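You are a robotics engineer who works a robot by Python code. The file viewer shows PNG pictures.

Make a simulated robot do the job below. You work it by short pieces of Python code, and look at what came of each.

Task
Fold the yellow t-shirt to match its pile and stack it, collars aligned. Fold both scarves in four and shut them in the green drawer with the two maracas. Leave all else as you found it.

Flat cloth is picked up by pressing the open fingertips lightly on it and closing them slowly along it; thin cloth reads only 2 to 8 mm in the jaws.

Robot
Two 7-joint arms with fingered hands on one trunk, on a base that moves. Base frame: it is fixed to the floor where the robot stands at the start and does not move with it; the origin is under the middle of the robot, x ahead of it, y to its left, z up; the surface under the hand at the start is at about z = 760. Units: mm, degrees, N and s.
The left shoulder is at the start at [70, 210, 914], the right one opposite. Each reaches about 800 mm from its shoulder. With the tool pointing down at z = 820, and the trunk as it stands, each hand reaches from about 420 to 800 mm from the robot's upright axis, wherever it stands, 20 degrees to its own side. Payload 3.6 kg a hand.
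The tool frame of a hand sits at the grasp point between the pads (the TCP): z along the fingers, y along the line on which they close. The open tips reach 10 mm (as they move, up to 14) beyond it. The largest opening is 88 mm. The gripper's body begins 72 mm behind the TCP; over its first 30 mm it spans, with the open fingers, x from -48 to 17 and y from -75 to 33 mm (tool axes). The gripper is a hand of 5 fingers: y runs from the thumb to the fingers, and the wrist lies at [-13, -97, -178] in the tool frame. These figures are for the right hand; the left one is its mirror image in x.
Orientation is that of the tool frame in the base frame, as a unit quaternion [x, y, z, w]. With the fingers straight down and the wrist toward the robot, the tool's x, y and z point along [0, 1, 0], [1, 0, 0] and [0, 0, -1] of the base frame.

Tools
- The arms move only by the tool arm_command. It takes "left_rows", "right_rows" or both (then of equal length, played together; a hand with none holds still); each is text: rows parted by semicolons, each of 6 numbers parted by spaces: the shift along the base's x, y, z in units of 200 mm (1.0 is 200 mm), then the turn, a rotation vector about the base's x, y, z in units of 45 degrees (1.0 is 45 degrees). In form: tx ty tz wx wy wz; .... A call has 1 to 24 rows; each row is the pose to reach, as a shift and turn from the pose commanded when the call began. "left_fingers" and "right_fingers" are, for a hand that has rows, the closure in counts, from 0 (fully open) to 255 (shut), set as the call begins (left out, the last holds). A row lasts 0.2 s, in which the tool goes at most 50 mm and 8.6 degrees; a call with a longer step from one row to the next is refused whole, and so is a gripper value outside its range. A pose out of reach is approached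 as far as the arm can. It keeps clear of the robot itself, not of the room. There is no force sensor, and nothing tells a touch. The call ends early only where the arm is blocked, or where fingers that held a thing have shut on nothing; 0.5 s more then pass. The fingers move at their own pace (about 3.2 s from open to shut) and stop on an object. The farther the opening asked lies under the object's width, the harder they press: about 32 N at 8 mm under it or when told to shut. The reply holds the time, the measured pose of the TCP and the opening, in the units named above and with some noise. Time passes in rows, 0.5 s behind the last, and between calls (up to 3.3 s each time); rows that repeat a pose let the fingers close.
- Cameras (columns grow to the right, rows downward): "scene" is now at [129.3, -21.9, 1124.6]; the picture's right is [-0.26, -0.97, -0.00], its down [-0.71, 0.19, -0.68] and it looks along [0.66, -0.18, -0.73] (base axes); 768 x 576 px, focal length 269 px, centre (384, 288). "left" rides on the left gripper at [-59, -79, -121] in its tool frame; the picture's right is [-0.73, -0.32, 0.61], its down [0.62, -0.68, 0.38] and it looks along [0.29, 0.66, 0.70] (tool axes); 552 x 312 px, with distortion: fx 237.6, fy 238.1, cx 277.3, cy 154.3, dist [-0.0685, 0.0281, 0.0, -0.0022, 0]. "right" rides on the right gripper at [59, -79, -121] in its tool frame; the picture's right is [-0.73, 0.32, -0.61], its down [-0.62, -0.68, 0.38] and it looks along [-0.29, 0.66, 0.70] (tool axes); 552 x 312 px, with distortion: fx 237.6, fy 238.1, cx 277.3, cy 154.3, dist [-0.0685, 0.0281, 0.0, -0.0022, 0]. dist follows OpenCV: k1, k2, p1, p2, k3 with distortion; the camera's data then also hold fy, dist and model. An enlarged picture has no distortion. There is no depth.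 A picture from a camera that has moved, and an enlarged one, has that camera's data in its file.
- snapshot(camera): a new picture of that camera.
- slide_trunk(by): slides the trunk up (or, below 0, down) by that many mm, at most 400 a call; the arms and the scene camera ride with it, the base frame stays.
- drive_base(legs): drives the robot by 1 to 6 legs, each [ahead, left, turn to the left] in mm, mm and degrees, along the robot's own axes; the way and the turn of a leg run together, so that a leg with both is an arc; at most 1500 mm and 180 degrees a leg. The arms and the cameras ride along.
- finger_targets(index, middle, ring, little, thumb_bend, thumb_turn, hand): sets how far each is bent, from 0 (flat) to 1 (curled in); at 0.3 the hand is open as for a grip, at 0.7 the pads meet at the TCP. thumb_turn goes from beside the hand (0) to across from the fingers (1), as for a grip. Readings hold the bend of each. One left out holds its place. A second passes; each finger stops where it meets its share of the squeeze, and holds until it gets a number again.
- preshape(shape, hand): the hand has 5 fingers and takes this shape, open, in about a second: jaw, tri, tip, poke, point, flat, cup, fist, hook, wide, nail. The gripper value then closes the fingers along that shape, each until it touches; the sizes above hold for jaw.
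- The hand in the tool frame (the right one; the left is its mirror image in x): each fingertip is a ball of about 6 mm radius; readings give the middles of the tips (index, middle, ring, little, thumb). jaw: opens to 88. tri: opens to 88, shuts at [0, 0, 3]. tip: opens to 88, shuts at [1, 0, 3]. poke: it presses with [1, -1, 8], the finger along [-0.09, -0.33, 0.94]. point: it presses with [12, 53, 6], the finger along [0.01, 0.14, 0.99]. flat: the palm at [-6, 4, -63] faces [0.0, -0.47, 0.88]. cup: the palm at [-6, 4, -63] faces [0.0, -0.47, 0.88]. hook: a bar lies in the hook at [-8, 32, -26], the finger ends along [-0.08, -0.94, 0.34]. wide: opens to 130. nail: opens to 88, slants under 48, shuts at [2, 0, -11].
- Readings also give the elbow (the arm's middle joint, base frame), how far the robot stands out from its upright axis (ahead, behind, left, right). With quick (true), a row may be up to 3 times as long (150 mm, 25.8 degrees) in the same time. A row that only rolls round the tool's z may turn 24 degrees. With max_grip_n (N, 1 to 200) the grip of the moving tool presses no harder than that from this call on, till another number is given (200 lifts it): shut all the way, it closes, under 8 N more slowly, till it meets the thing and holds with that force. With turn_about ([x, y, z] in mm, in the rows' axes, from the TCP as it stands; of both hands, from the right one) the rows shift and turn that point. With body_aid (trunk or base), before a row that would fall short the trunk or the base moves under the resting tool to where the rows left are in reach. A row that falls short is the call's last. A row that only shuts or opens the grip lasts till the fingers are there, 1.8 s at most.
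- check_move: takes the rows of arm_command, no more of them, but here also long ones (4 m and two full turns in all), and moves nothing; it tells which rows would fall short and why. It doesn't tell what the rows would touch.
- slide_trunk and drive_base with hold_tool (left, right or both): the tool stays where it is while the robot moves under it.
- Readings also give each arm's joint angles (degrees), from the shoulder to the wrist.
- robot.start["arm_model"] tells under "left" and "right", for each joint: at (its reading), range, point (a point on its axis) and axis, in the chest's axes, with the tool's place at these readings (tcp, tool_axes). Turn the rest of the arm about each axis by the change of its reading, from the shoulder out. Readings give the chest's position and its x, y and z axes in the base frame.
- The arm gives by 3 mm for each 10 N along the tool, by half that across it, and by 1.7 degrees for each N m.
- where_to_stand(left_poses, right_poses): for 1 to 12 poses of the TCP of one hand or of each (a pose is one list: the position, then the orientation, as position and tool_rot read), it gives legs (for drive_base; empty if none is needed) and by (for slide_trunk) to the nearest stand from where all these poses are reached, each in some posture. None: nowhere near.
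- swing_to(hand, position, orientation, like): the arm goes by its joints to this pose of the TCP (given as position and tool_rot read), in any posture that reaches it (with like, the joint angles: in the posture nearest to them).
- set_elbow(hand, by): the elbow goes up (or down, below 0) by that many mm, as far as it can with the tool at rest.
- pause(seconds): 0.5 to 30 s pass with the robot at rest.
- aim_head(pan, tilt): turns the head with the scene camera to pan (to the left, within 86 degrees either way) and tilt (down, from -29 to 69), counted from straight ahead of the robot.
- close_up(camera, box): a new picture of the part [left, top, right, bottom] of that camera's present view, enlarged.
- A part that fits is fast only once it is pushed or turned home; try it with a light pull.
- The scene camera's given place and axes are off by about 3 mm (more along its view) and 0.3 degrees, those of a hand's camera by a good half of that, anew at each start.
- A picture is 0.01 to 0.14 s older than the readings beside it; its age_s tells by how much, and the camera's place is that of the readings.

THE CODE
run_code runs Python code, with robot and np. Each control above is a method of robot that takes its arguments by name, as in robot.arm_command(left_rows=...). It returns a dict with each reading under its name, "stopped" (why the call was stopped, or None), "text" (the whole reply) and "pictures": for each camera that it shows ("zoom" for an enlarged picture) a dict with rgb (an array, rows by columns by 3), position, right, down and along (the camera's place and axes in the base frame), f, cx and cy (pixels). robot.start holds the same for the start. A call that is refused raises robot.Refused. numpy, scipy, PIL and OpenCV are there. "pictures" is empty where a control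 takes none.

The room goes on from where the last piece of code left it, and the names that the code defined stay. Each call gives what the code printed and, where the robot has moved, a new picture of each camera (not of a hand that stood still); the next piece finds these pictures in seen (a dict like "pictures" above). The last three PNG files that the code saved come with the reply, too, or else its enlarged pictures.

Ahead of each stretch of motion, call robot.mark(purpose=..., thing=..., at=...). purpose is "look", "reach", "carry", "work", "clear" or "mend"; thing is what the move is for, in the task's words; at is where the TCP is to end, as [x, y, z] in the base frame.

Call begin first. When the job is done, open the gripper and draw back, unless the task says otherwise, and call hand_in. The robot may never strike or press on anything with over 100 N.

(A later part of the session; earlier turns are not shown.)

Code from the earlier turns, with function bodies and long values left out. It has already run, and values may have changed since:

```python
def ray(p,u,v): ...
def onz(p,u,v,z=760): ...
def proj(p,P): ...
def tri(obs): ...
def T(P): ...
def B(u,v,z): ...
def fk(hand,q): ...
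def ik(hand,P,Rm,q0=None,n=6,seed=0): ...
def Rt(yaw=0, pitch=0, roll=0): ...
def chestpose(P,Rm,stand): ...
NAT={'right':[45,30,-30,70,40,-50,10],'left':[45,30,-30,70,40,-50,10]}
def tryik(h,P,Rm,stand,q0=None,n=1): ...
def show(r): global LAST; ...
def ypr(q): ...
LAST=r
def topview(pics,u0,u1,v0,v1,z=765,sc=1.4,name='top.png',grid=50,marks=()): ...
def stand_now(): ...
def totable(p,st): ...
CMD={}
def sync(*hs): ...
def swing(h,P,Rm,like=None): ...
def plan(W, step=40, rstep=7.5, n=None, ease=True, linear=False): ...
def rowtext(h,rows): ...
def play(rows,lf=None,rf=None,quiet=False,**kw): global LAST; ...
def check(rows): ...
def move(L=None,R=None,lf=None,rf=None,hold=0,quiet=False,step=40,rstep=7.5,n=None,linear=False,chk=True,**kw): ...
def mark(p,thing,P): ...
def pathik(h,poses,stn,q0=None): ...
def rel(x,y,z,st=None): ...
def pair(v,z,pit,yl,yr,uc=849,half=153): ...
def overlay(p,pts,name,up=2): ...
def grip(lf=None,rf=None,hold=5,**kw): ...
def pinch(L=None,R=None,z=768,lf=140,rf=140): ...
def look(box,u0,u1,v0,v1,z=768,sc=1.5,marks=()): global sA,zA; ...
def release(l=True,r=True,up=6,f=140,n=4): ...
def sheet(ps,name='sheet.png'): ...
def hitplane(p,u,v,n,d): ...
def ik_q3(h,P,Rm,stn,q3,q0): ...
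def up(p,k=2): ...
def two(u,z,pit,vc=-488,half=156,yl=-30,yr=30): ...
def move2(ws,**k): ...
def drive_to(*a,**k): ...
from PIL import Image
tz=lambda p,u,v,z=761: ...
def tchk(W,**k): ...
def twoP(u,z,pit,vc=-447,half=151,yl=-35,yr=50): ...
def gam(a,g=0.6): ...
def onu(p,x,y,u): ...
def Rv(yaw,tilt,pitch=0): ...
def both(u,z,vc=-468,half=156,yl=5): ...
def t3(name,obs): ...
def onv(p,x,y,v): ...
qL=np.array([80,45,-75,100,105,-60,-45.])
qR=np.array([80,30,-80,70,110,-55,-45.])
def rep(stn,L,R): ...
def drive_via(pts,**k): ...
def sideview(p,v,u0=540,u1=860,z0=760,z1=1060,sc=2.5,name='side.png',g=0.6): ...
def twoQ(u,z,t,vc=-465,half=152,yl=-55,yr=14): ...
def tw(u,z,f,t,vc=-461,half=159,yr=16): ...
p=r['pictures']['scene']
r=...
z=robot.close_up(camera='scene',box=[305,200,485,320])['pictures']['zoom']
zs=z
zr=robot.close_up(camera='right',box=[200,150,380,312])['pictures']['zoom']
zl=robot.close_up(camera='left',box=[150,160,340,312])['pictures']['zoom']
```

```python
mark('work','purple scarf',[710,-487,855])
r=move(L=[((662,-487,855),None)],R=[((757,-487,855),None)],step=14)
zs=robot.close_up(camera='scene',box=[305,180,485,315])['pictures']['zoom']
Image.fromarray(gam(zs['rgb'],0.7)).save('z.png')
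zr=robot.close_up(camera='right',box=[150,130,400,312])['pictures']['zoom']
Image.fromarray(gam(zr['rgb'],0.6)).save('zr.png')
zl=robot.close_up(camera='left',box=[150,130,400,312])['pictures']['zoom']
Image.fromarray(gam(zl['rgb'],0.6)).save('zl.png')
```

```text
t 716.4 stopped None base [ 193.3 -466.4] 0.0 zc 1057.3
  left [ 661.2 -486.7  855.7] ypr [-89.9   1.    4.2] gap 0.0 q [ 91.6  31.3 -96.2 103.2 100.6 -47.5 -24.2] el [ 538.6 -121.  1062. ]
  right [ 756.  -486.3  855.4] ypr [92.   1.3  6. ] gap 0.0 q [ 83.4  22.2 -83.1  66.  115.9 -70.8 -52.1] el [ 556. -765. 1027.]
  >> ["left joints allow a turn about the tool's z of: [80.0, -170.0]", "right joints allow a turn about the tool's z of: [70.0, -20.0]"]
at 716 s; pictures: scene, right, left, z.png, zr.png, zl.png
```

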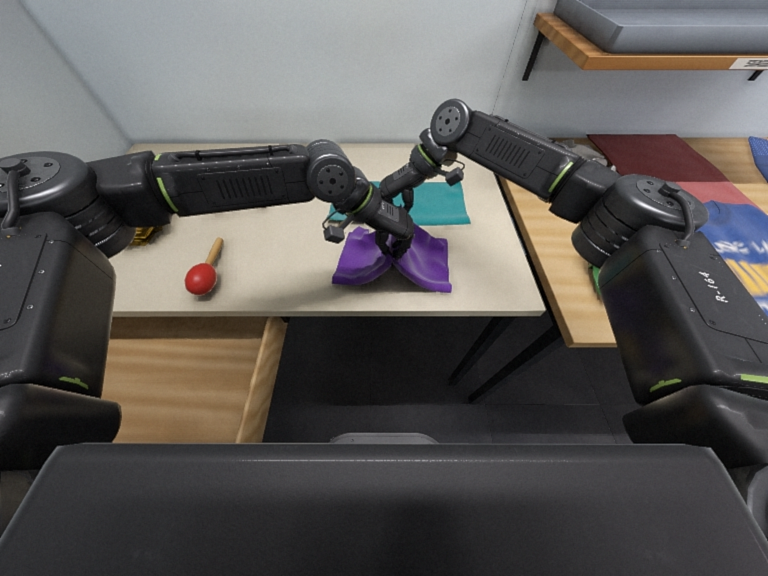

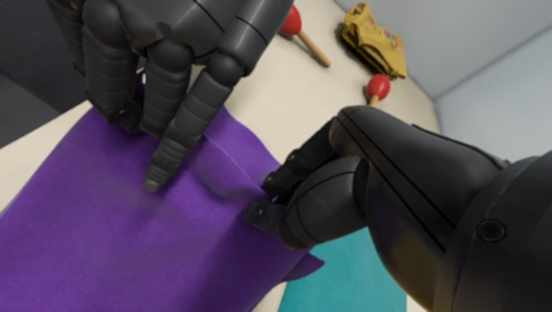

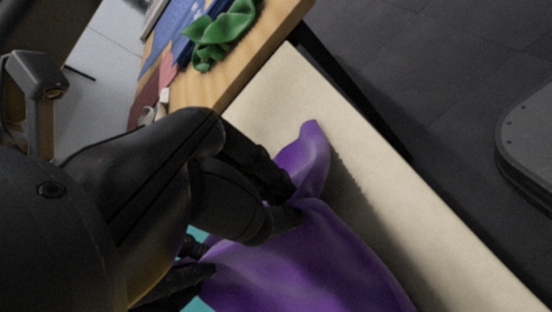

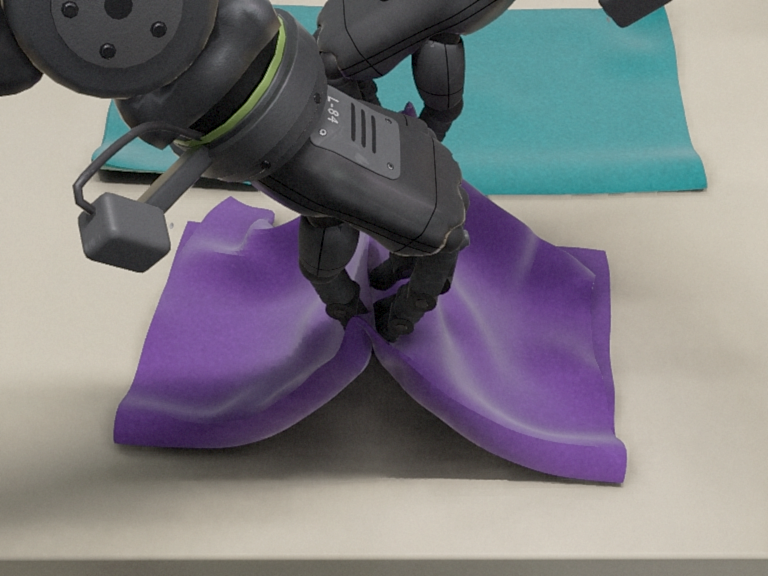

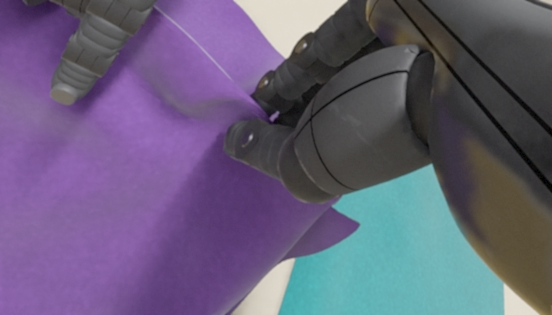

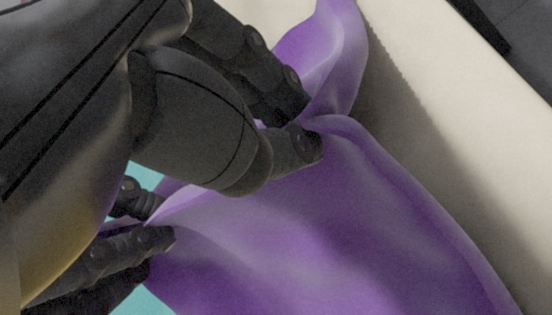

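```python
print(NAT,qL,qR)
am=robot.start['arm_model']
for h in am:
    try: print(h,[j['range'] for j in am[h]['joints']])
    except Exception as e: print(h,am[h])
print(stand_now())
```

```text
{'right': [45, 30, -30, 70, 40, -50, 10], 'left': [45, 30, -30, 70, 40, -50, 10]} [ 80.  45. -75. 100. 105. -60. -45.] [ 80.  30. -80.  70. 110. -55. -45.]
left {'at': [162.68, 9.3, -135.21, 65.66, 138.85, -76.72, 35.62], 'range': [[-66.0, 170.0], [-23.0, 147.0], [-147.0, 147.0], [2.0, 144.0], [-164.0, 164.0], [-81.0, 81.0], [-172.0, 172.0]], 'point': [[68.0, 143.4, 0.1], [68.0, 211.3, 0.1], [94.9, 226.3, 86.8], [178.2, 240.9, 286.3], [249.1, 200.8, 340.2], [401.3, 88.6, 399.0], [434.6, 88.6, 355.3]], 'axis': [[0.0, -1.0, 0.0011], [-0.9553, 0.0003, 0.2957], [-0.2918, -0.1626, -0.9426], [0.6392, 0.7, -0.3186], [-0.7686, 0.5666, -0.2971], [-0.4633, -0.8132, -0.3524], [-0.606, 0.0005, 0.7955]], 'slides': [False, False, False, False, False, False, False], 'tcp': [499.1, 75.9, 221.7], 'tool_axes': [[0.0, 1.0, -0.0006], [1.0, 0.0, 0.0052], [0.0052, -0.0006, -1.0]]}
right {'at': [119.74, 73.27, -110.24, 122.27, -107.22, 68.44, -127.33], 'range': [[-66.0, 170.0], [-23.0, 147.0], [-147.0, 147.0], [2.0, 144.0], [-164.0, 164.0], [-81.0, 81.0], [-172.0, 172.0]], 'point': [[68.0, -141.3, 0.5], [68.0, -209.3, 0.5], [91.0, -297.4, 13.8], [172.3, -495.1, 49.1], [255.8, -445.6, 59.4], [388.7, -299.1, 68.7], [421.9, -299.1, 24.9]], 'axis': [[0.0, -1.0, 0.0011], [0.498, -0.001, -0.8672], [0.2497, -0.9575, 0.1444], [-0.1799, 0.1007, 0.9785], [0.6713, 0.7397, 0.0473], [-0.6336, 0.6057, -0.4814], [0.6045, -0.0008, -0.7966]], 'slides': [False, False, False, False, False, False, False], 'tcp': [486.2, -286.7, -108.8], 'tool_axes': [[-0.0002, 1.0, -0.0012], [1.0, 0.0002, 0.0033], [0.0033, -0.0012, -1.0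]]}
(np.float64(195.53874940349104), np.float64(-466.4499088666635), np.float64(0.0), np.float64(1057.3))
at 716 s; pictures: none, as the robot has not moved
```

```python
import itertools,time
st=stand_now()
qL=np.array(LAST['left_joint angles']);qR=np.array(LAST['right_joint angles'])
print(qL,qR)
rep(st,CMD['left'],CMD['right'])
t0=time.time();res=[]
for u0,v0,hd,zc in itertools.product([-100,-20,60],[-250,-150,-50],[0,15,30,45],[980,1080]):
    stn=(u0,v0,hd,zc);row=[]
    e,q,m,el=tryik('left',np.array([385,175,662.]),Rv(-90,4,0.8),stn,q0=qL);el=totable(el,stn)
    e2,q2,m2,el2=tryik('right',np.array([480,175,662.]),Rv(92,-6,0.8),stn,q0=qR);el2=totable(el2,stn)
    if e<3 and e2<3: res.append((el[1],stn,round(m),round(m2),q.round(),q2.round(),el.round(),el2.round()))
res.sort(key=lambda a:a[0])
for a in res[:20]: print(*a[1:])
print(time.time()-t0)
```

```text
[ 91.6  31.3 -96.2 103.2 100.6 -47.5 -24.2] [ 83.4  22.2 -83.1  66.  115.9 -70.8 -52.1]
   left [ 662. -487.  855.] err 0.0 [ 87.  31. -91. 102.  98. -52. -24.] m 29 el [ 541. -122. 1043.]
   right [ 757. -487.  855.] err 0.0 [ 88.  22. -92.  65. 124. -67. -55.] m 14 el [ 559. -763. 1047.]
(60, -250, 45, 1080) 2 37 [  68.   10.  -98.   34.  124.  -79. -122.] [ 55.  14. -73.  56.  71. -41. -11.] [143. 163. 961.] [ 469. -202.  914.]
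(60, -250, 45, 980) 4 35 [  81.   19. -104.   56.  132.  -77. -110.] [ 68.  21. -81.  72.  75. -46.   3.] [115. 208. 929.] [ 512. -214.  875.]
(-100, -150, 30, 980) 3 10 [  77.    8.  -94.   35.  126.  -78. -103.] [ 74.  -4. -73.  12. 105. -59. -58.] [105. 231. 910.] [ 294. -107.  906.]
(-20, -150, 45, 980) 6 35 [  78.    2.  -99.   46.  127.  -75. -101.] [ 65.  40. -78.  81.  84. -46. -10.] [103. 247. 913.] [ 464. -209.  879.]
(60, -250, 30, 980) 10 17 [  80.   46. -101.   78.  127.  -71. -103.] [ 70.  -6. -82.  45.  85. -47. -16.] [109. 256. 935.] [ 442. -204.  881.]
(-100, -50, 30, 1080) 12 29 [  63.   -3.  -85.   29.  112.  -69. -102.] [ 57.  17. -67.  40.  97. -52. -56.] [113. 265. 947.] [ 321. -123.  929.]
(-20, -150, 30, 1080) 16 28 [  64.   23.  -91.   57.  117.  -65. -101.] [ 58.   5. -72.  41.  88. -46. -40.] [116. 280. 954.] [ 374. -165.  926.]
(60, -150, 45, 1080) 16 40 [  66.   15.  -97.   63.  116.  -65. -101.] [ 48.  34. -73.  84.  63. -41.   1.] [117. 281. 955.] [ 508. -207.  908.]
(-20, -50, 45, 1080) 15 41 [ 63.  -6. -93.  45. 111. -66. -97.] [ 41.  49. -65.  87.  80. -40. -22.] [112. 294. 942.] [ 438. -192.  924.]
(60, -150, 45, 980) 15 35 [  79.   21. -100.   77.  123.  -66.  -92.] [ 64.  40. -82.  97.  69. -46.  12.] [107. 311. 921.] [ 543. -212.  876.]
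(-20, -150, 30, 980) 14 32 [ 78.  30. -96.  72. 123. -67. -91.] [ 69.  14. -80.  61.  90. -49. -23.] [106. 314. 917.] [ 416. -196.  877.]
(60, -150, 30, 1080) 22 35 [ 61.  39. -91.  82. 111. -59. -93.] [ 54.  12. -79.  66.  71. -42. -13.] [122. 327. 956.] [ 460. -202.  907.]
(-100, -50, 30, 980) 14 27 [ 76.   8. -93.  53. 120. -67. -87.] [ 69.  27. -78.  60. 101. -54. -39.] [105. 328. 903.] [ 354. -164.  883.]
(-20, -50, 45, 980) 15 36 [ 76.   1. -96.  63. 119. -66. -85.] [ 57.  58. -73.  99.  84. -45. -10.] [107. 339. 904.] [ 464. -208.  887.]
(-20, -150, 15, 980) 19 0 [ 72.  55. -90.  90. 118. -62. -85.] [ 72. -23. -73.  13.  97. -56. -52.] [113. 348. 919.] [ 315. -128.  904.]
(60, -150, 15, 1080) 26 9 [ 47.  61. -78.  96. 108. -55. -90.] [ 57. -14. -82.  39.  84. -44. -35.] [133. 351. 966.] [ 393. -174.  926.]
(60, -150, 30, 980) 19 34 [ 76.  45. -96.  95. 117. -62. -84.] [ 68.  18. -85.  80.  76. -47.   0.] [115. 352. 919.] [ 500. -214.  873.]
(-20, -50, 30, 1080) 23 36 [ 62.  19. -91.  70. 107. -58. -84.] [ 53.  27. -74.  71.  84. -45. -31.] [125. 363. 939.] [ 403. -183.  914.]
(60, -50, 45, 1080) 23 42 [ 63.  12. -97.  76. 105. -58. -84.] [ 39.  51. -69. 102.  60. -38.   2.] [125. 364. 937.] [ 513. -204.  920.]
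(60, -150, 15, 980) 22 17 [ 65.  69. -86. 108. 113. -59. -81.] [ 69.  -6. -86.  59.  86. -48. -17.] [122. 370. 923.] [ 438. -204.  876.]
6.09990668296814
at 716 s; pictures: none, as the robot has not moved
```

```python
mark('work','purple scarf',[710,-487,985])
r=move(L=[((662,-487,985),None)],R=[((757,-487,985),Rv(91,-5,0.8))],step=16)
zs=robot.close_up(camera='scene',box=[295,140,495,300])['pictures']['zoom']
Image.fromarray(gam(zs['rgb'],0.7)).save('z.png')
```

```text
t 718.9 stopped None base [ 193.3 -466.4] 0.0 zc 1058.8
  left [ 661.5 -486.6  985.7] ypr [-89.9   1.    4.2] gap 0.0 q [102.8  30.5 -87.3  99.8 112.5 -60.1 -23.2] el [ 533.3 -124.5 1122. ]
  right [ 756.4 -486.8  985.6] ypr [91.   0.8  5.1] gap 0.0 q [101.   21.4 -89.5  63.8 128.3 -76.2 -47.8] el [ 552.8 -760.7 1116. ]
  >> ["left joints allow a turn about the tool's z of: [50.0, -150.0]", "right joints allow a turn about the tool's z of: [70.0, -10.0]"]
at 720 s; pictures: scene, right, left, z.png
```

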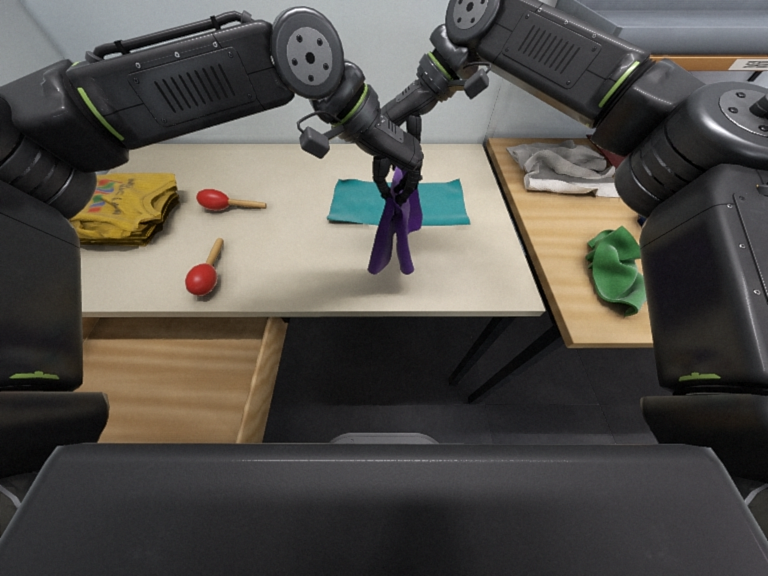

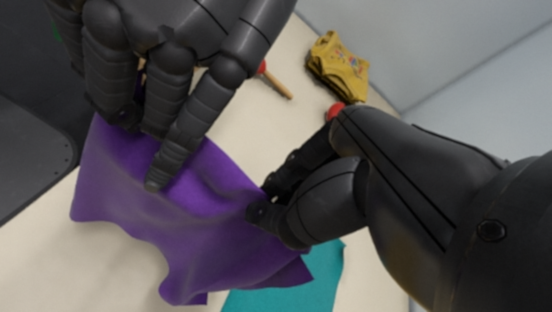

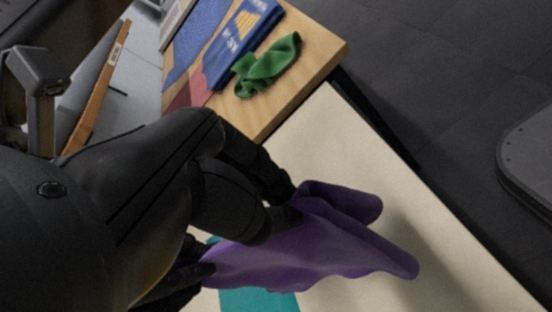

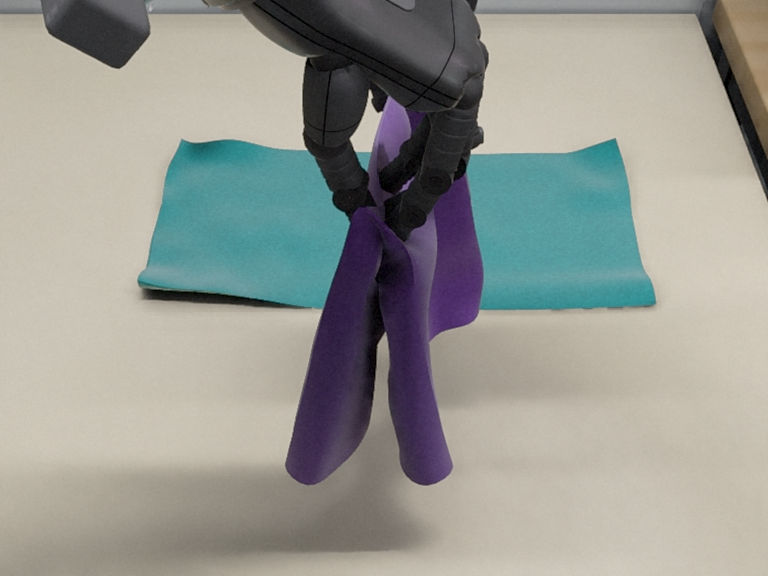

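```python
pl,pr=seen['left'],seen['right']
t3('near left',[(zs,305,482),(pl,415,275)])
t3('near right',[(zs,428,482),(pl,380,212),(pr,73,219)])
t3('far right',[(zs,478,320),(pr,165,300)])
t3('far right2',[(zs,432,338),(pr,207,303)])
qL=np.array(LAST['left_joint angles']);qR=np.array(LAST['right_joint angles'])
for stn in [(-20,-150,30,1060),(-40,-180,25,1060),(-30,-200,25,1040)]:
    print(stn)
    for v,z in [(-100,860),(-50,830),(60,740),(175,662)]:
        rep(stn,((385,v,z),Rv(-90,4,0.8)),((480,v,z),Rv(91,-5,0.8)))
```

```text
near left [ 660.4 -439.2  798.3] [3.6 3.6]
near right [ 647.6 -515.6  810. ] [ 4.7  8.9 11.5]
far right [ 758.2 -548.5  835.6] [0.4 0.4]
far right2 [ 819.8 -526.9  760.3] [1.7 1.7]
(-20, -150, 30, 1060)
   left (385, -100, 860) err 0.0 [ 88.   6. -92.  92. 109. -55. -43.] m 26 el [ 198.  224. 1050.]
   right (480, -100, 860) err 0.0 [ 80.  69. -83. 113. 104. -55. -22.] m 26 el [ 398. -470. 1040.]
   left (385, -50, 830) err 0.0 [ 85.  13. -93.  93. 110. -56. -50.] m 25 el [ 177.  253. 1031.]
   right (480, -50, 830) err 0.0 [ 76.  60. -83. 108.  97. -52. -17.] m 29 el [ 420. -427. 1022.]
   left (385, 60, 740) err 0.0 [ 74.  23. -94.  84. 111. -59. -72.] m 22 el [131. 289. 980.]
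   right (480, 60, 740) err 0.0 [ 66.  37. -81.  88.  86. -47. -15.] m 34 el [ 433. -318.  958.]
   left (385, 175, 662) err 0.0 [ 67.  25. -92.  61. 118. -65. -98.] m 16 el [113. 290. 946.]
   right (480, 175, 662) err 0.0 [ 61.   9. -79.  49.  89. -44. -32.] m 32 el [ 389. -178.  918.]
(-40, -180, 25, 1060)
   left (385, -100, 860) err 0.0 [ 88.  15. -92.  93. 111. -56. -46.] m 25 el [ 187.  214. 1050.]
   right (480, -100, 860) err 0.0 [ 84.  54. -87. 101. 105. -55. -24.] m 26 el [ 391. -466. 1042.]
   left (385, -50, 830) err 0.0 [ 85.  21. -93.  92. 112. -57. -54.] m 24 el [ 165.  240. 1032.]
   right (480, -50, 830) err 0.0 [ 80.  45. -86.  95. 100. -53. -21.] m 28 el [ 405. -422. 1022.]
   left (385, 60, 740) err 0.0 [ 74.  30. -93.  82. 114. -60. -76.] m 21 el [123. 270. 984.]
   right (480, 60, 740) err 0.0 [ 69.  22. -82.  71.  91. -50. -25.] m 31 el [ 398. -306.  957.]
   left (385, 175, 662) err 0.0 [  67.   29.  -91.   56.  121.  -68. -103.] m 13 el [115. 263. 950.]
   right (480, 175, 662) err 14.3 [ 67. -14. -87.  11. 113. -44. -57.] m 9 el [ 307. -133.  947.]
(-30, -200, 25, 1040)
   left (385, -100, 860) err 0.0 [ 91.  19. -92.  96. 114. -57. -46.] m 24 el [ 184.  212. 1045.]
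   right (480, -100, 860) err 0.0 [ 88.  52. -88. 102. 105. -55. -19.] m 26 el [ 407. -473. 1034.]
   left (385, -50, 830) err 0.0 [ 88.  25. -93.  96. 115. -58. -54.] m 23 el [ 161.  237. 1027.]
   right (480, -50, 830) err 0.0 [ 83.  43. -88.  96. 100. -53. -17.] m 28 el [ 420. -427. 1015.]
   left (385, 60, 740) err 0.0 [ 77.  34. -94.  85. 117. -61. -77.] m 20 el [120. 265. 979.]
   right (480, 60, 740) err 0.0 [ 71.  20. -83.  71.  91. -50. -21.] m 31 el [ 410. -312.  950.]
   left (385, 175, 662) err 0.0 [  70.   33.  -93.   59.  123.  -69. -104.] m 12 el [113. 259. 945.]
   right (480, 175, 662) err 14.6 [ 68. -17. -86.  11. 110. -45. -53.] m 6 el [ 312. -144.  937.]
at 720 s; pictures: none, as the robot has not moved
```

```python
mark('carry','purple scarf',[410,-265,985])
r=drive_via([(-10,-480,30)])
st=stand_now();print(st,CMD['left'][0],CMD['right'][0])
```

```text
t 722.7 stopped None base [ -14.4 -483.6] 31.0 zc 1058.8
  left [ 401.  -259.5  985.4] ypr [-59.2   1.    4.1] gap 0.0 q [102.8  30.4 -87.3  99.8 112.4 -60.1 -23.1] el [ 105.6  -14.8 1122. ]
  right [ 482.5 -210.7  985.1] ypr [121.9   0.7   5.1] gap 0.0 q [101.   21.4 -89.5  63.8 128.2 -76.2 -47.8] el [ 446.9 -550.1 1116. ]
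(np.float64(-10.065682050599053), np.float64(-480.1359516270951), np.float64(31.0), np.float64(1058.8)) [ 401.  -259.5  985.4] [ 482.5 -210.7  985.1]
at 723 s; pictures: scene, right, left
```

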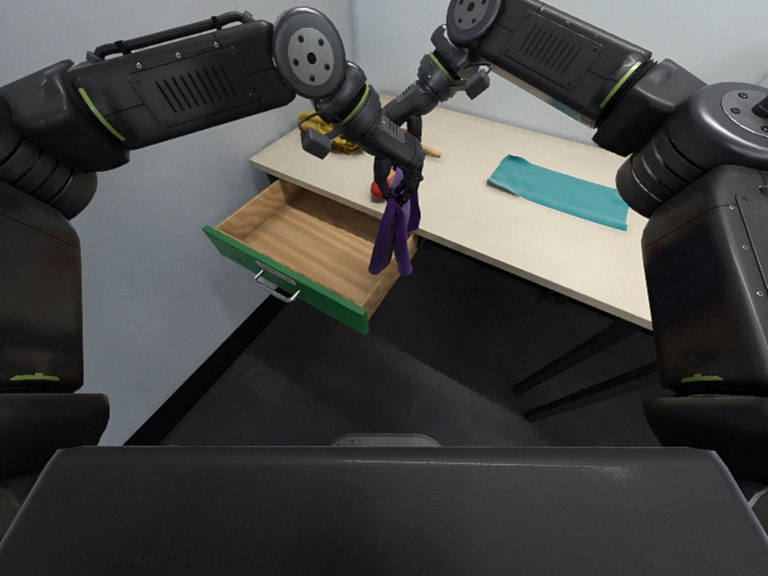

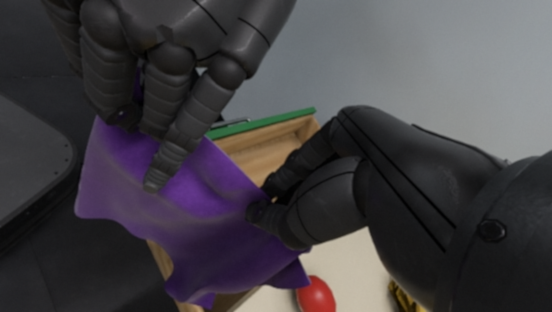

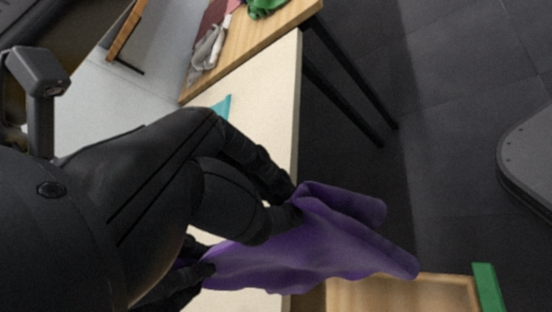

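```python
look(None,240,700,-330,330,z=722,sc=1.5)
```

```text
at 724 s; pictures: top.png, z.png
```

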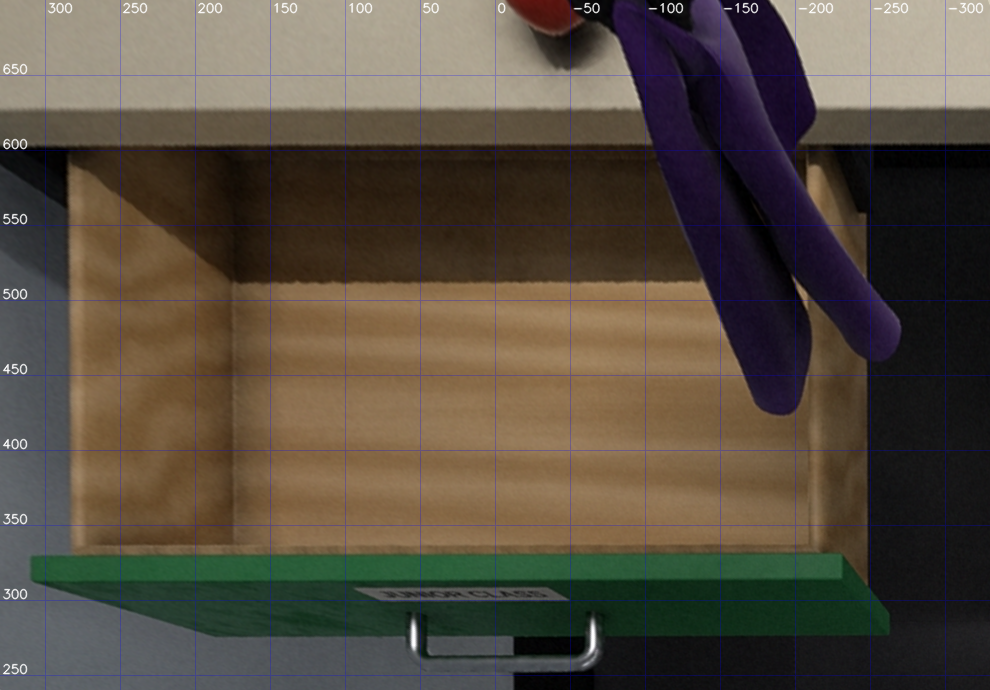

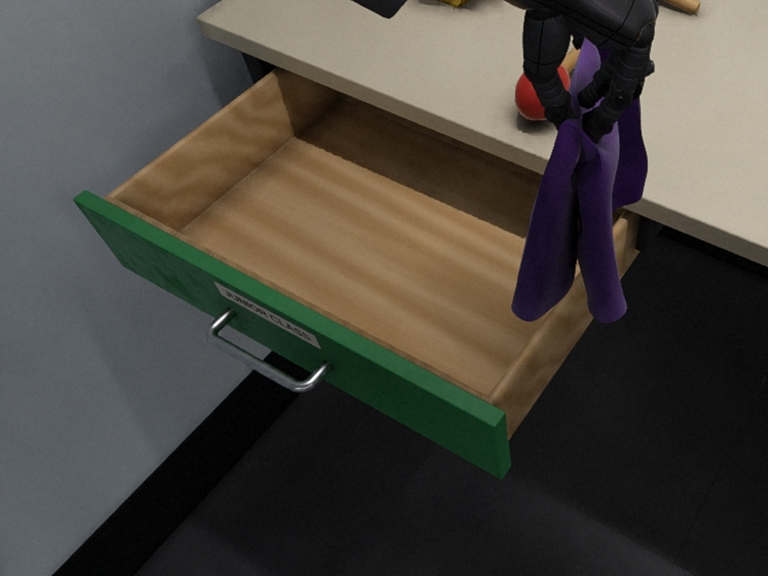

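```python
mark('carry','purple scarf',[430,-285,778])
RL=Rv(-90,4,0.8);RR=Rv(91,-5,0.8)
r=move(L=[((387,-283,925),Rv(-83,4,0.8)),((384,-285,850),RL),((384,-280,778),RL)],R=[((481,-271,925),Rv(98,-5,0.8)),((479,-285,850),RR),((479,-280,778),RR)],step=26,rstep=5)
st=stand_now()
```

```text
t 727.1 stopped None base [ -14.4 -483.6] 31.0 zc 1058.8
  left [ 384.  -280.7  778.2] ypr [-90.    0.5   4. ] gap 0.0 q [ 78.3  24.2 -92.4  90.8 110.8 -59.8 -65.3] el [132.7 -34.4 998. ]
  right [ 478.4 -281.1  778. ] ypr [90.8  1.   5. ] gap 0.0 q [  90.    41.3 -109.    96.9   98.9  -33.7   -9.6] el [ 460.9 -655.1 1049. ]
  >> ["left joints allow a turn about the tool's z of: [80.0, -190.0]", "right joints allow a turn about the tool's z of: [0.0, -70.0]"]
at 727 s; pictures: scene, right, left
```

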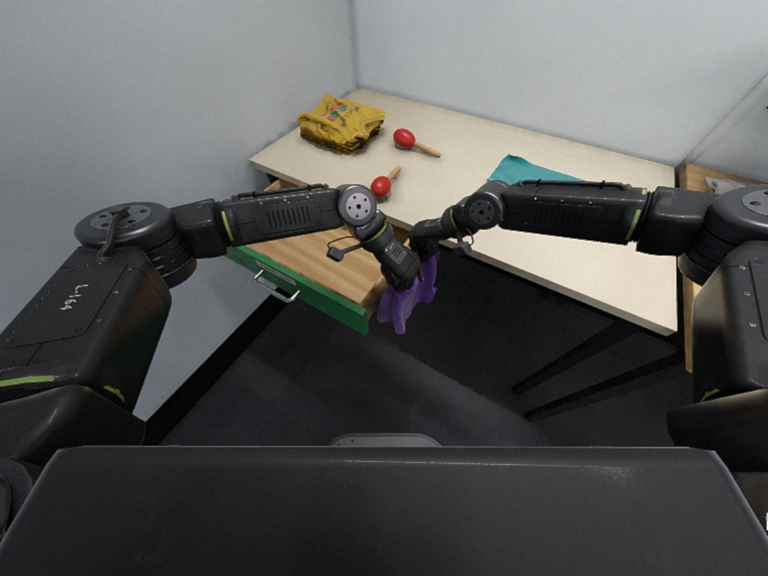

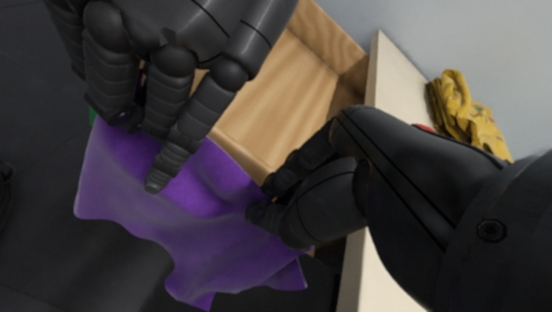

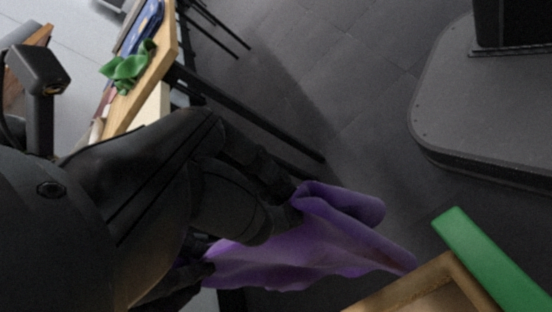

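```python
mark('carry','purple scarf',[430,40,778])
r=drive_via([(-14,-163,30.5)])
st=stand_now();print(st,CMD['left'][0],CMD['right'][0])
```

```text
t 729.9 stopped None base [ -14. -159.] 30.2 zc 1058.8
  left [386.6  35.  777.9] ypr [-90.9   0.7   4. ] gap 0.0 q [ 78.2  24.3 -92.4  90.8 110.8 -59.8 -65.4] el [139.  285.4 998. ]
  right [481.1  33.4 778. ] ypr [89.9  0.9  5. ] gap 0.0 q [  90.    41.2 -109.    96.9   98.8  -33.7   -9.5] el [ 458.4 -340.7 1049. ]
(np.float64(-10.379443543040193), np.float64(-158.98316625271002), np.float64(30.2), np.float64(1058.8)) [386.6  35.  777.9] [481.1  33.4 778. ]
at 730 s; pictures: scene, right, left
```

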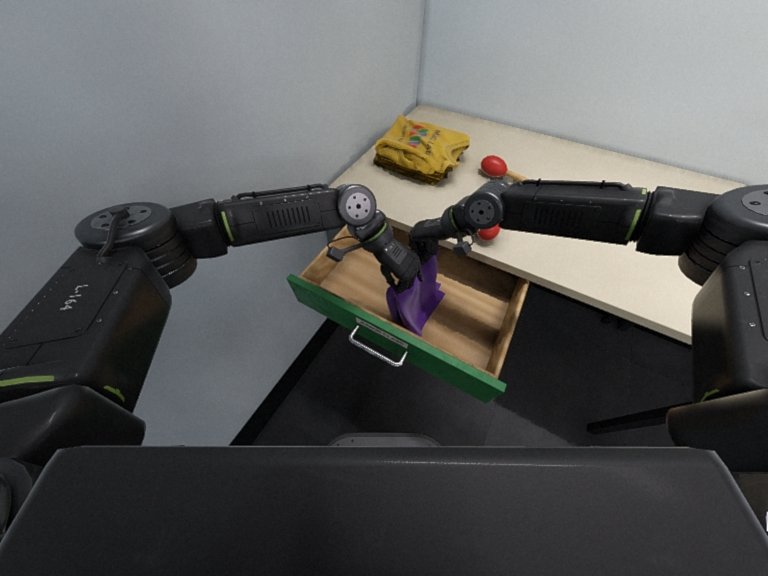

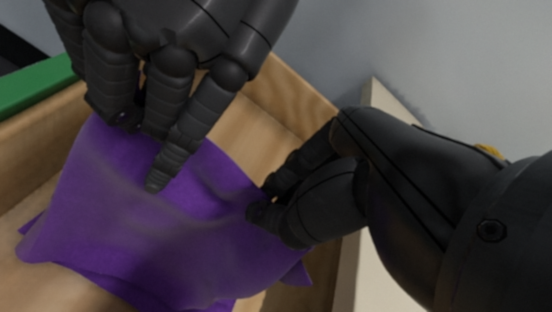

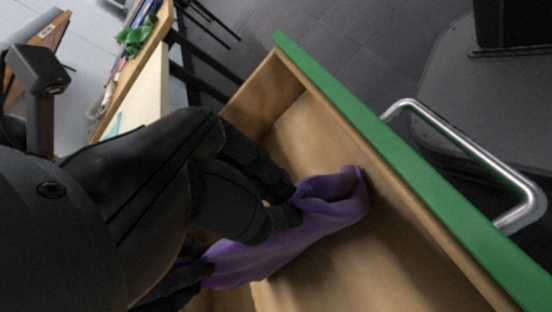

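```python
zs=robot.close_up(camera='scene',box=[350,240,480,350])['pictures']['zoom']
Image.fromarray(gam(zs['rgb'],0.6)).save('z.png')
zl=robot.close_up(camera='left',box=[190,130,420,312])['pictures']['zoom']
Image.fromarray(gam(zl['rgb'],0.55)).save('zl.png')
zr=robot.close_up(camera='right',box=[0,150,330,312])['pictures']['zoom']
Image.fromarray(gam(zr['rgb'],0.55)).save('zr.png')
print(tchk({'left':[((384,110,730),RL),((382,180,664),RL)],'right':[((479,110,730),RR),((477,180,664),RR)]}))
```

```text
['every row is in reach']
at 730 s; pictures: scene, z.png, zl.png, zr.png
```

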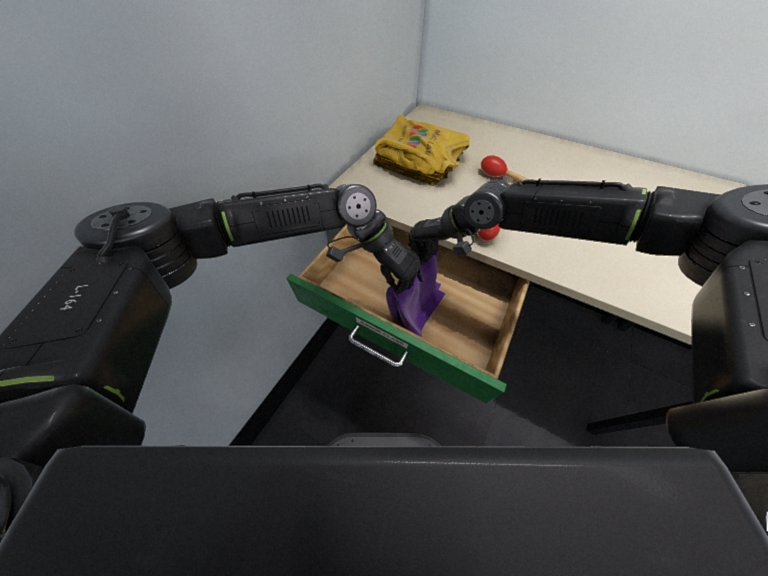

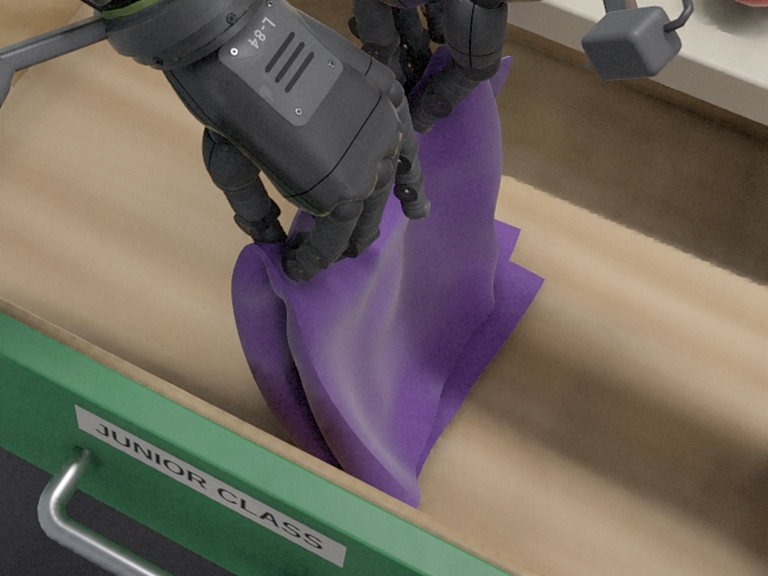

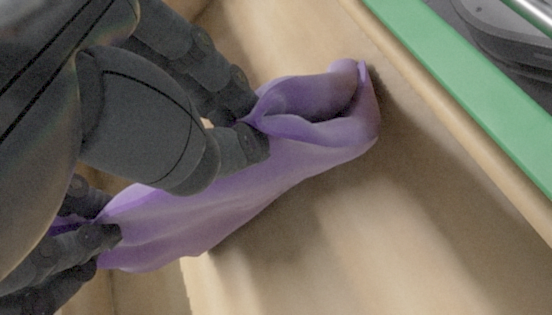

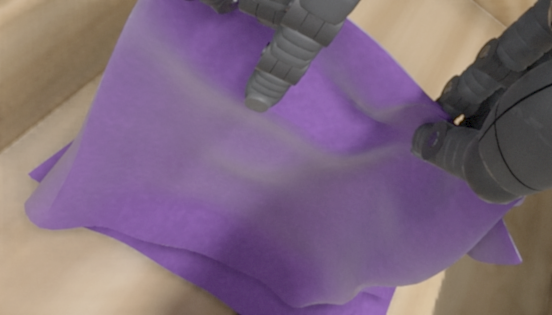

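```python
mark('carry','purple scarf',[430,182,664])
r=move(L=[((386,110,733),RL)],R=[((481,110,733),RR)],step=22)
assert T(r['left_elbow'])[1]<325
r=move(L=[((385,160,685),RL),((385,182,665),RL)],R=[((480,160,685),RR),((480,182,665),RR)],step=20)
zs=robot.close_up(camera='scene',box=[310,225,450,345])['pictures']['zoom']
Image.fromarray(gam(zs['rgb'],0.6)).save('z.png')
```

```text
t 731.5 stopped None base [ -14. -159.] 30.1 zc 1058.8
  left [385.7 109.5 733.3] ypr [-90.    0.8   4. ] gap 0.0 q [ 72.4  29.4 -90.3  82.2 112.6 -63.4 -79.4] el [111.6 298.7 974. ]
  right [480.2 109.7 733.2] ypr [91.   0.9  5. ] gap 0.0 q [  82.    25.9 -105.5   78.8  100.8  -33.2  -14.4] el [ 452.1 -260.6 1011. ]
  >> ["left joints allow a turn about the tool's z of: [80.0, -120.0]", "right joints allow a turn about the tool's z of: [0.0, -50.0]"]
t 733.3 stopped None base [ -14. -159.] 30.1 zc 1057.9
  left [385.  181.9 665.2] ypr [-90.    0.9   3.9] gap 0.0 q [ 66.2  28.2 -89.2  63.7 115.7 -67.5 -98.2] el [107.9 289.4 944. ]
  right [479.6 182.2 664.6] ypr [91.  1.  5.] gap 0.0 q [  70.8    6.8 -100.1   48.2  108.4  -34.8  -31.5] el [ 405.9 -170.5  952. ]
  >> ["left joints allow a turn about the tool's z of: [40.0, -50.0]", "right joints allow a turn about the tool's z of: [0.0, -20.0]"]
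at 733 s; pictures: scene, right, left, z.png
```

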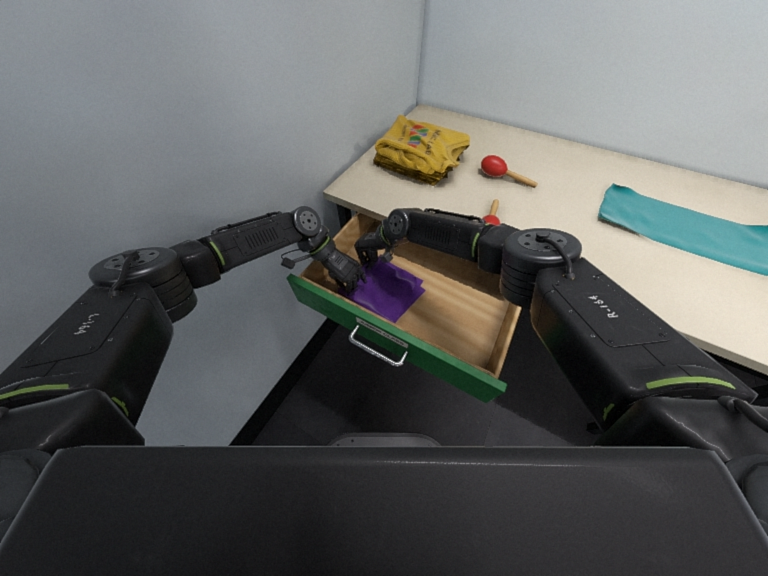

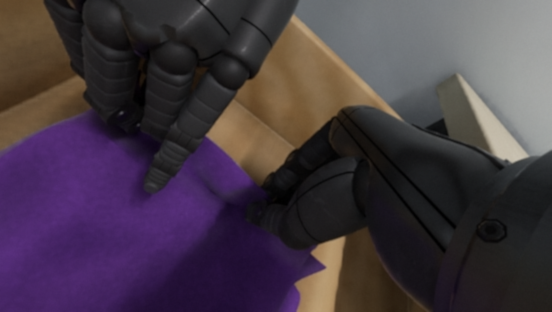

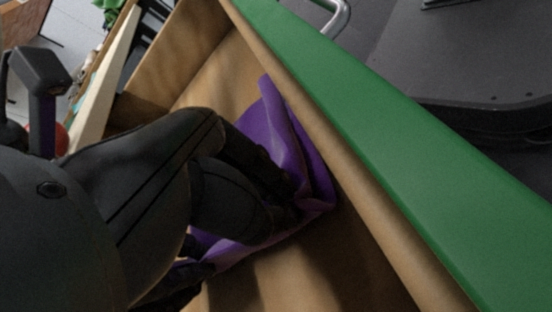

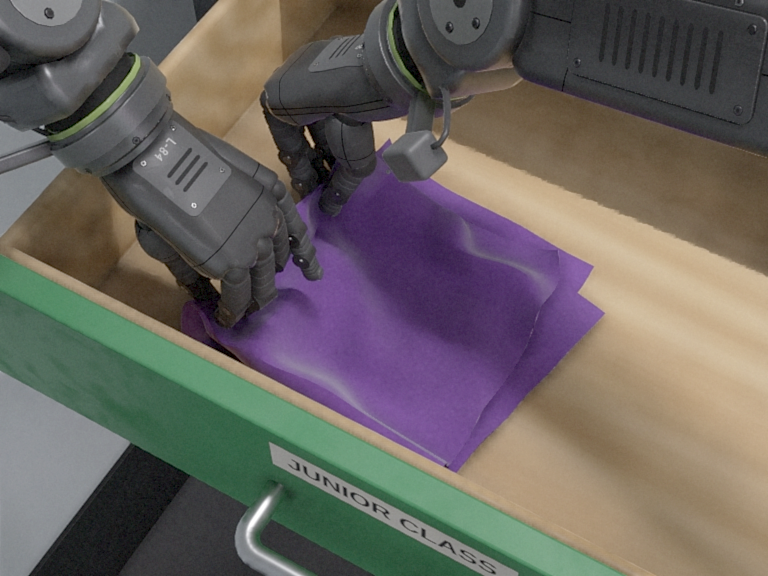

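```python
for n,x,y,z in [('top',558,250,655),('c2',593,267,645),('c3',604,314,643),('near top',450,465,655),('near low',455,472,645),('spike',388,140,665),('foldnear',183,325,655)]:
    print(n,tz(zs,x,y,z))
look(None,320,600,-100,290,z=648,sc=2.5)
```

```text
top [521.  44. 655.]
c2 [527.2  23.3 645. ]
c3 [501.9   4.3 643. ]
near top [369.2  31.7 655. ]
near low [371.5  29.7 645. ]
spike [536.6 166.5 665. ]
foldnear [370.9 201.5 655. ]
at 733 s; pictures: top.png, z.png
```

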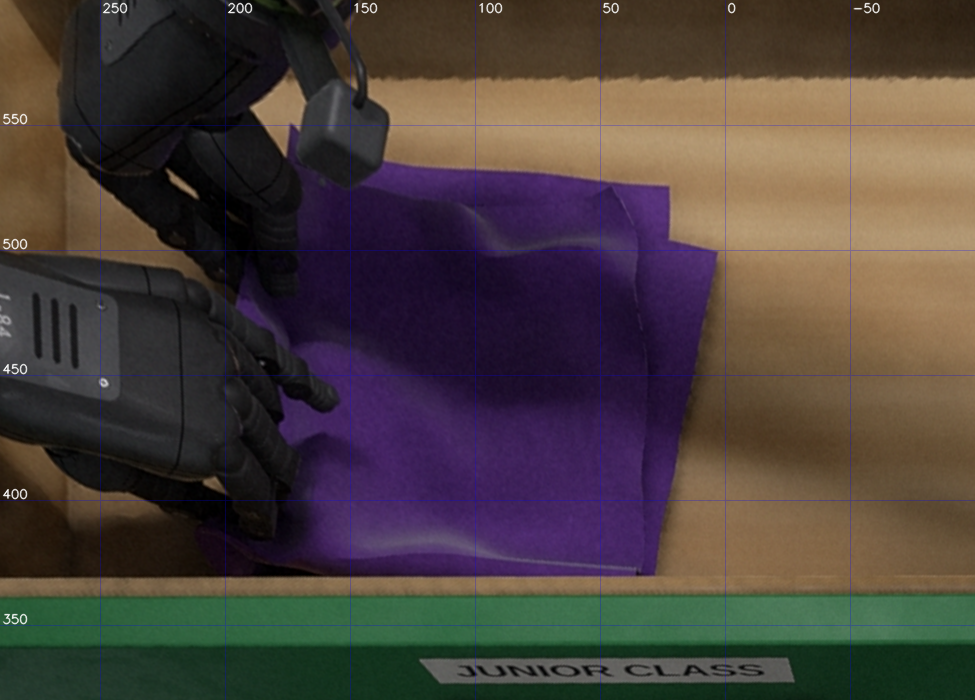

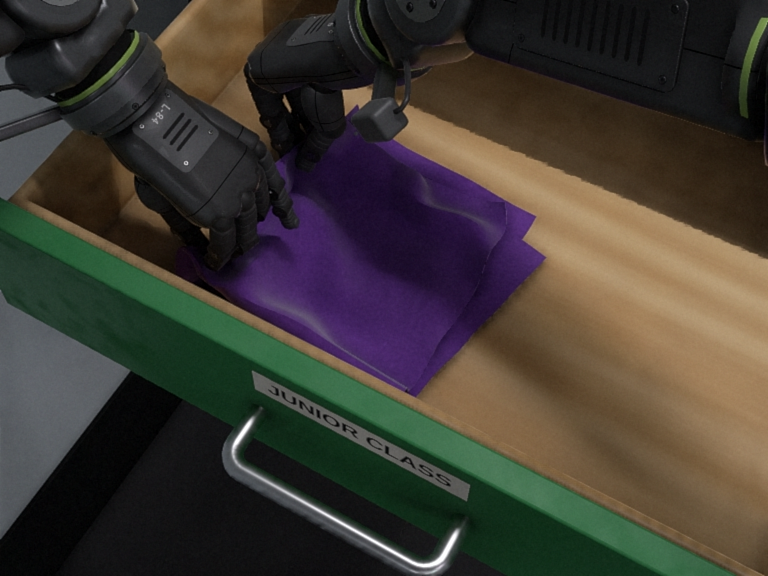

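```python
mark('clear','purple scarf',[430,70,860])
grip(lf=175,rf=175,hold=3,quiet=True)
r=move(L=[((385,182,705),RL),((388,150,790),RL),((392,60,860),Rv(-82,4,0.8))],R=[((480,182,705),RR),((484,155,790),RR),((497,75,860),Rv(99,-5,0.8))],lf=120,rf=120,step=35)
look(None,320,600,-100,290,z=648,sc=2.5)
```

```text
t 737.1 stopped None base [ -14. -159.] 30.1 zc 1059.2
  left [392.4  59.3 860. ] ypr [-82.    1.4   3.8] gap 44.4 q [ 85.4  29.4 -87.8  95.3 113.6 -62.2 -54.3] el [ 122.4  304.7 1038. ]
  right [496.7  74.5 860.4] ypr [98.9  1.7  4.9] gap 45.4 q [ 91.9  34.6 -97.2  85.3 112.1 -49.4 -25.3] el [ 459.8 -304.1 1065. ]
  >> ["left joints allow a turn about the tool's z of: [60.0, -200.0]", "right joints allow a turn about the tool's z of: [70.0, -50.0]"]
at 737 s; pictures: scene, right, left, top.png, z.png
```

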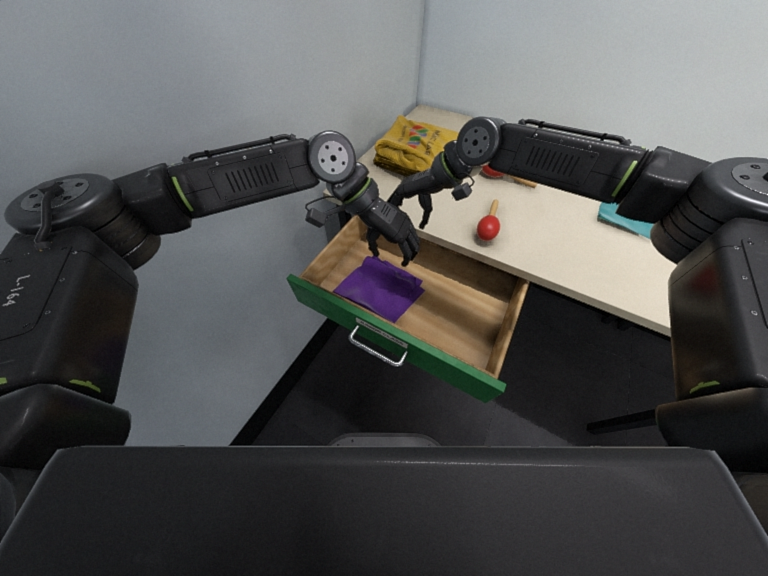

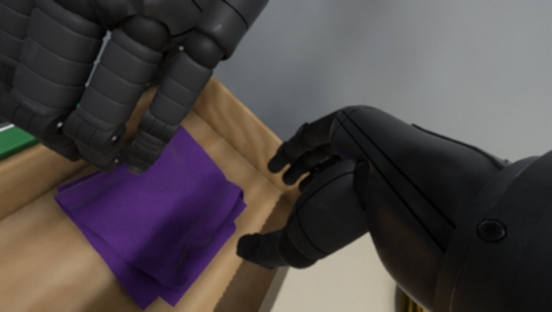

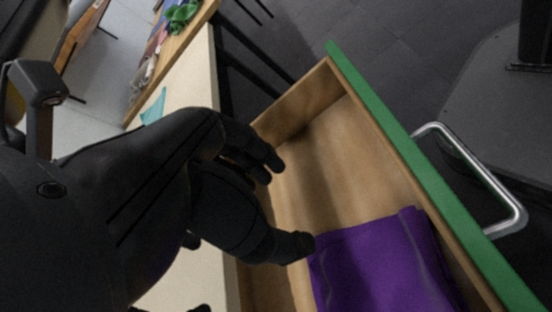

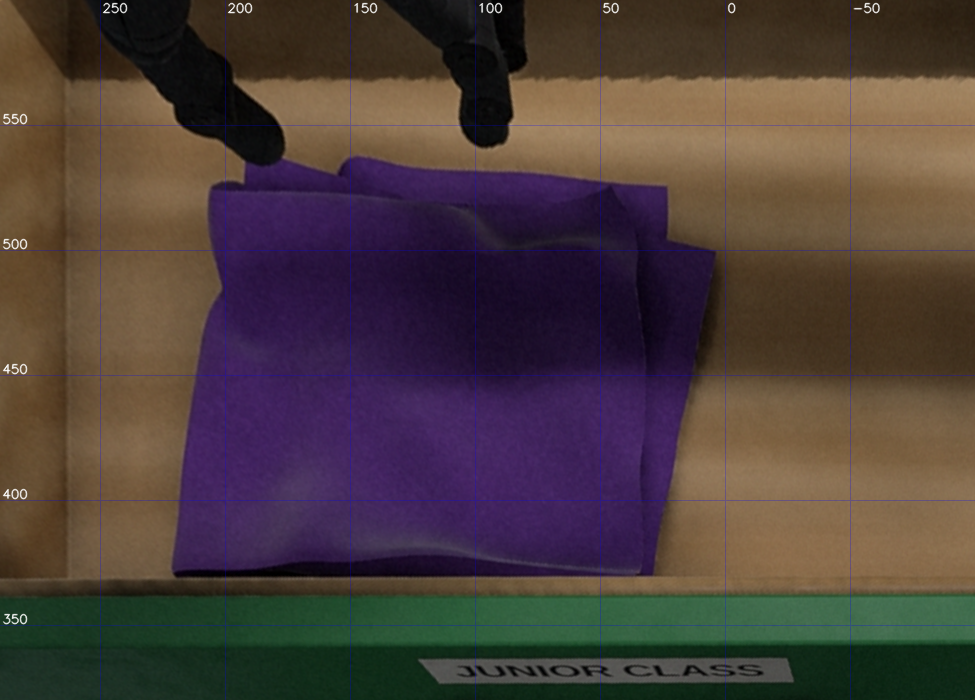

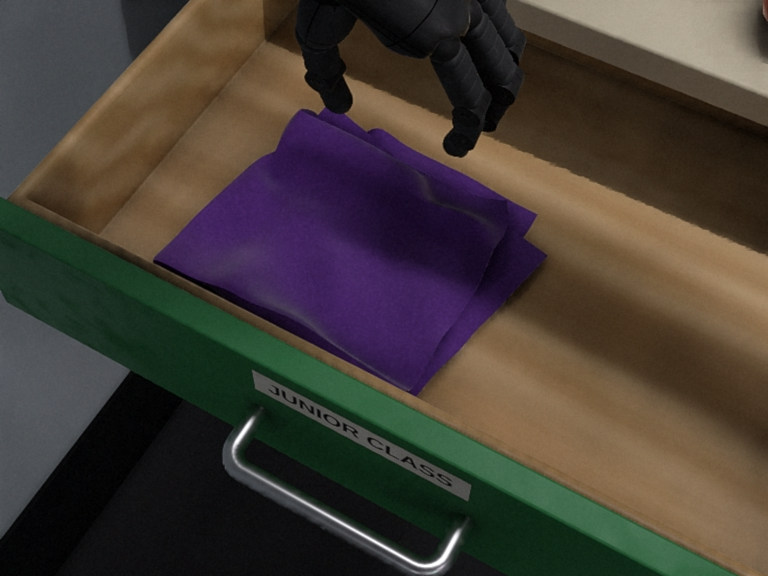

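```python
mark('reach','teal scarf',[900,-505,860])
r=drive_via([(40,-460,5),(385,-482,0)])
st=stand_now();print(st,CMD['left'][0],CMD['right'][0])
look(None,800,1080,-740,-270,z=764,sc=2)
```

```text
t 741.5 stopped None base [ 385.  -481.1] 0.1 zc 1059.3
  left [ 847.8 -491.8  860.8] ypr [-112.     1.5    3.9] gap 44.4 q [ 85.4  29.6 -87.7  95.4 113.6 -62.2 -54.4] el [ 738.4 -143.4 1038. ]
  right [ 946.  -531.3  861.3] ypr [69.   1.6  4.8] gap 45.4 q [ 91.9  34.7 -97.2  85.4 112.2 -49.6 -25.3] el [ 725.9 -841.1 1065. ]
(np.float64(390.004612386723), np.float64(-480.0384383745555), np.float64(0.09999999999999964), np.float64(1059.3)) [ 847.8 -491.8  860.8] [ 946.  -531.3  861.3]
at 742 s; pictures: scene, right, left, top.png, z.png
```

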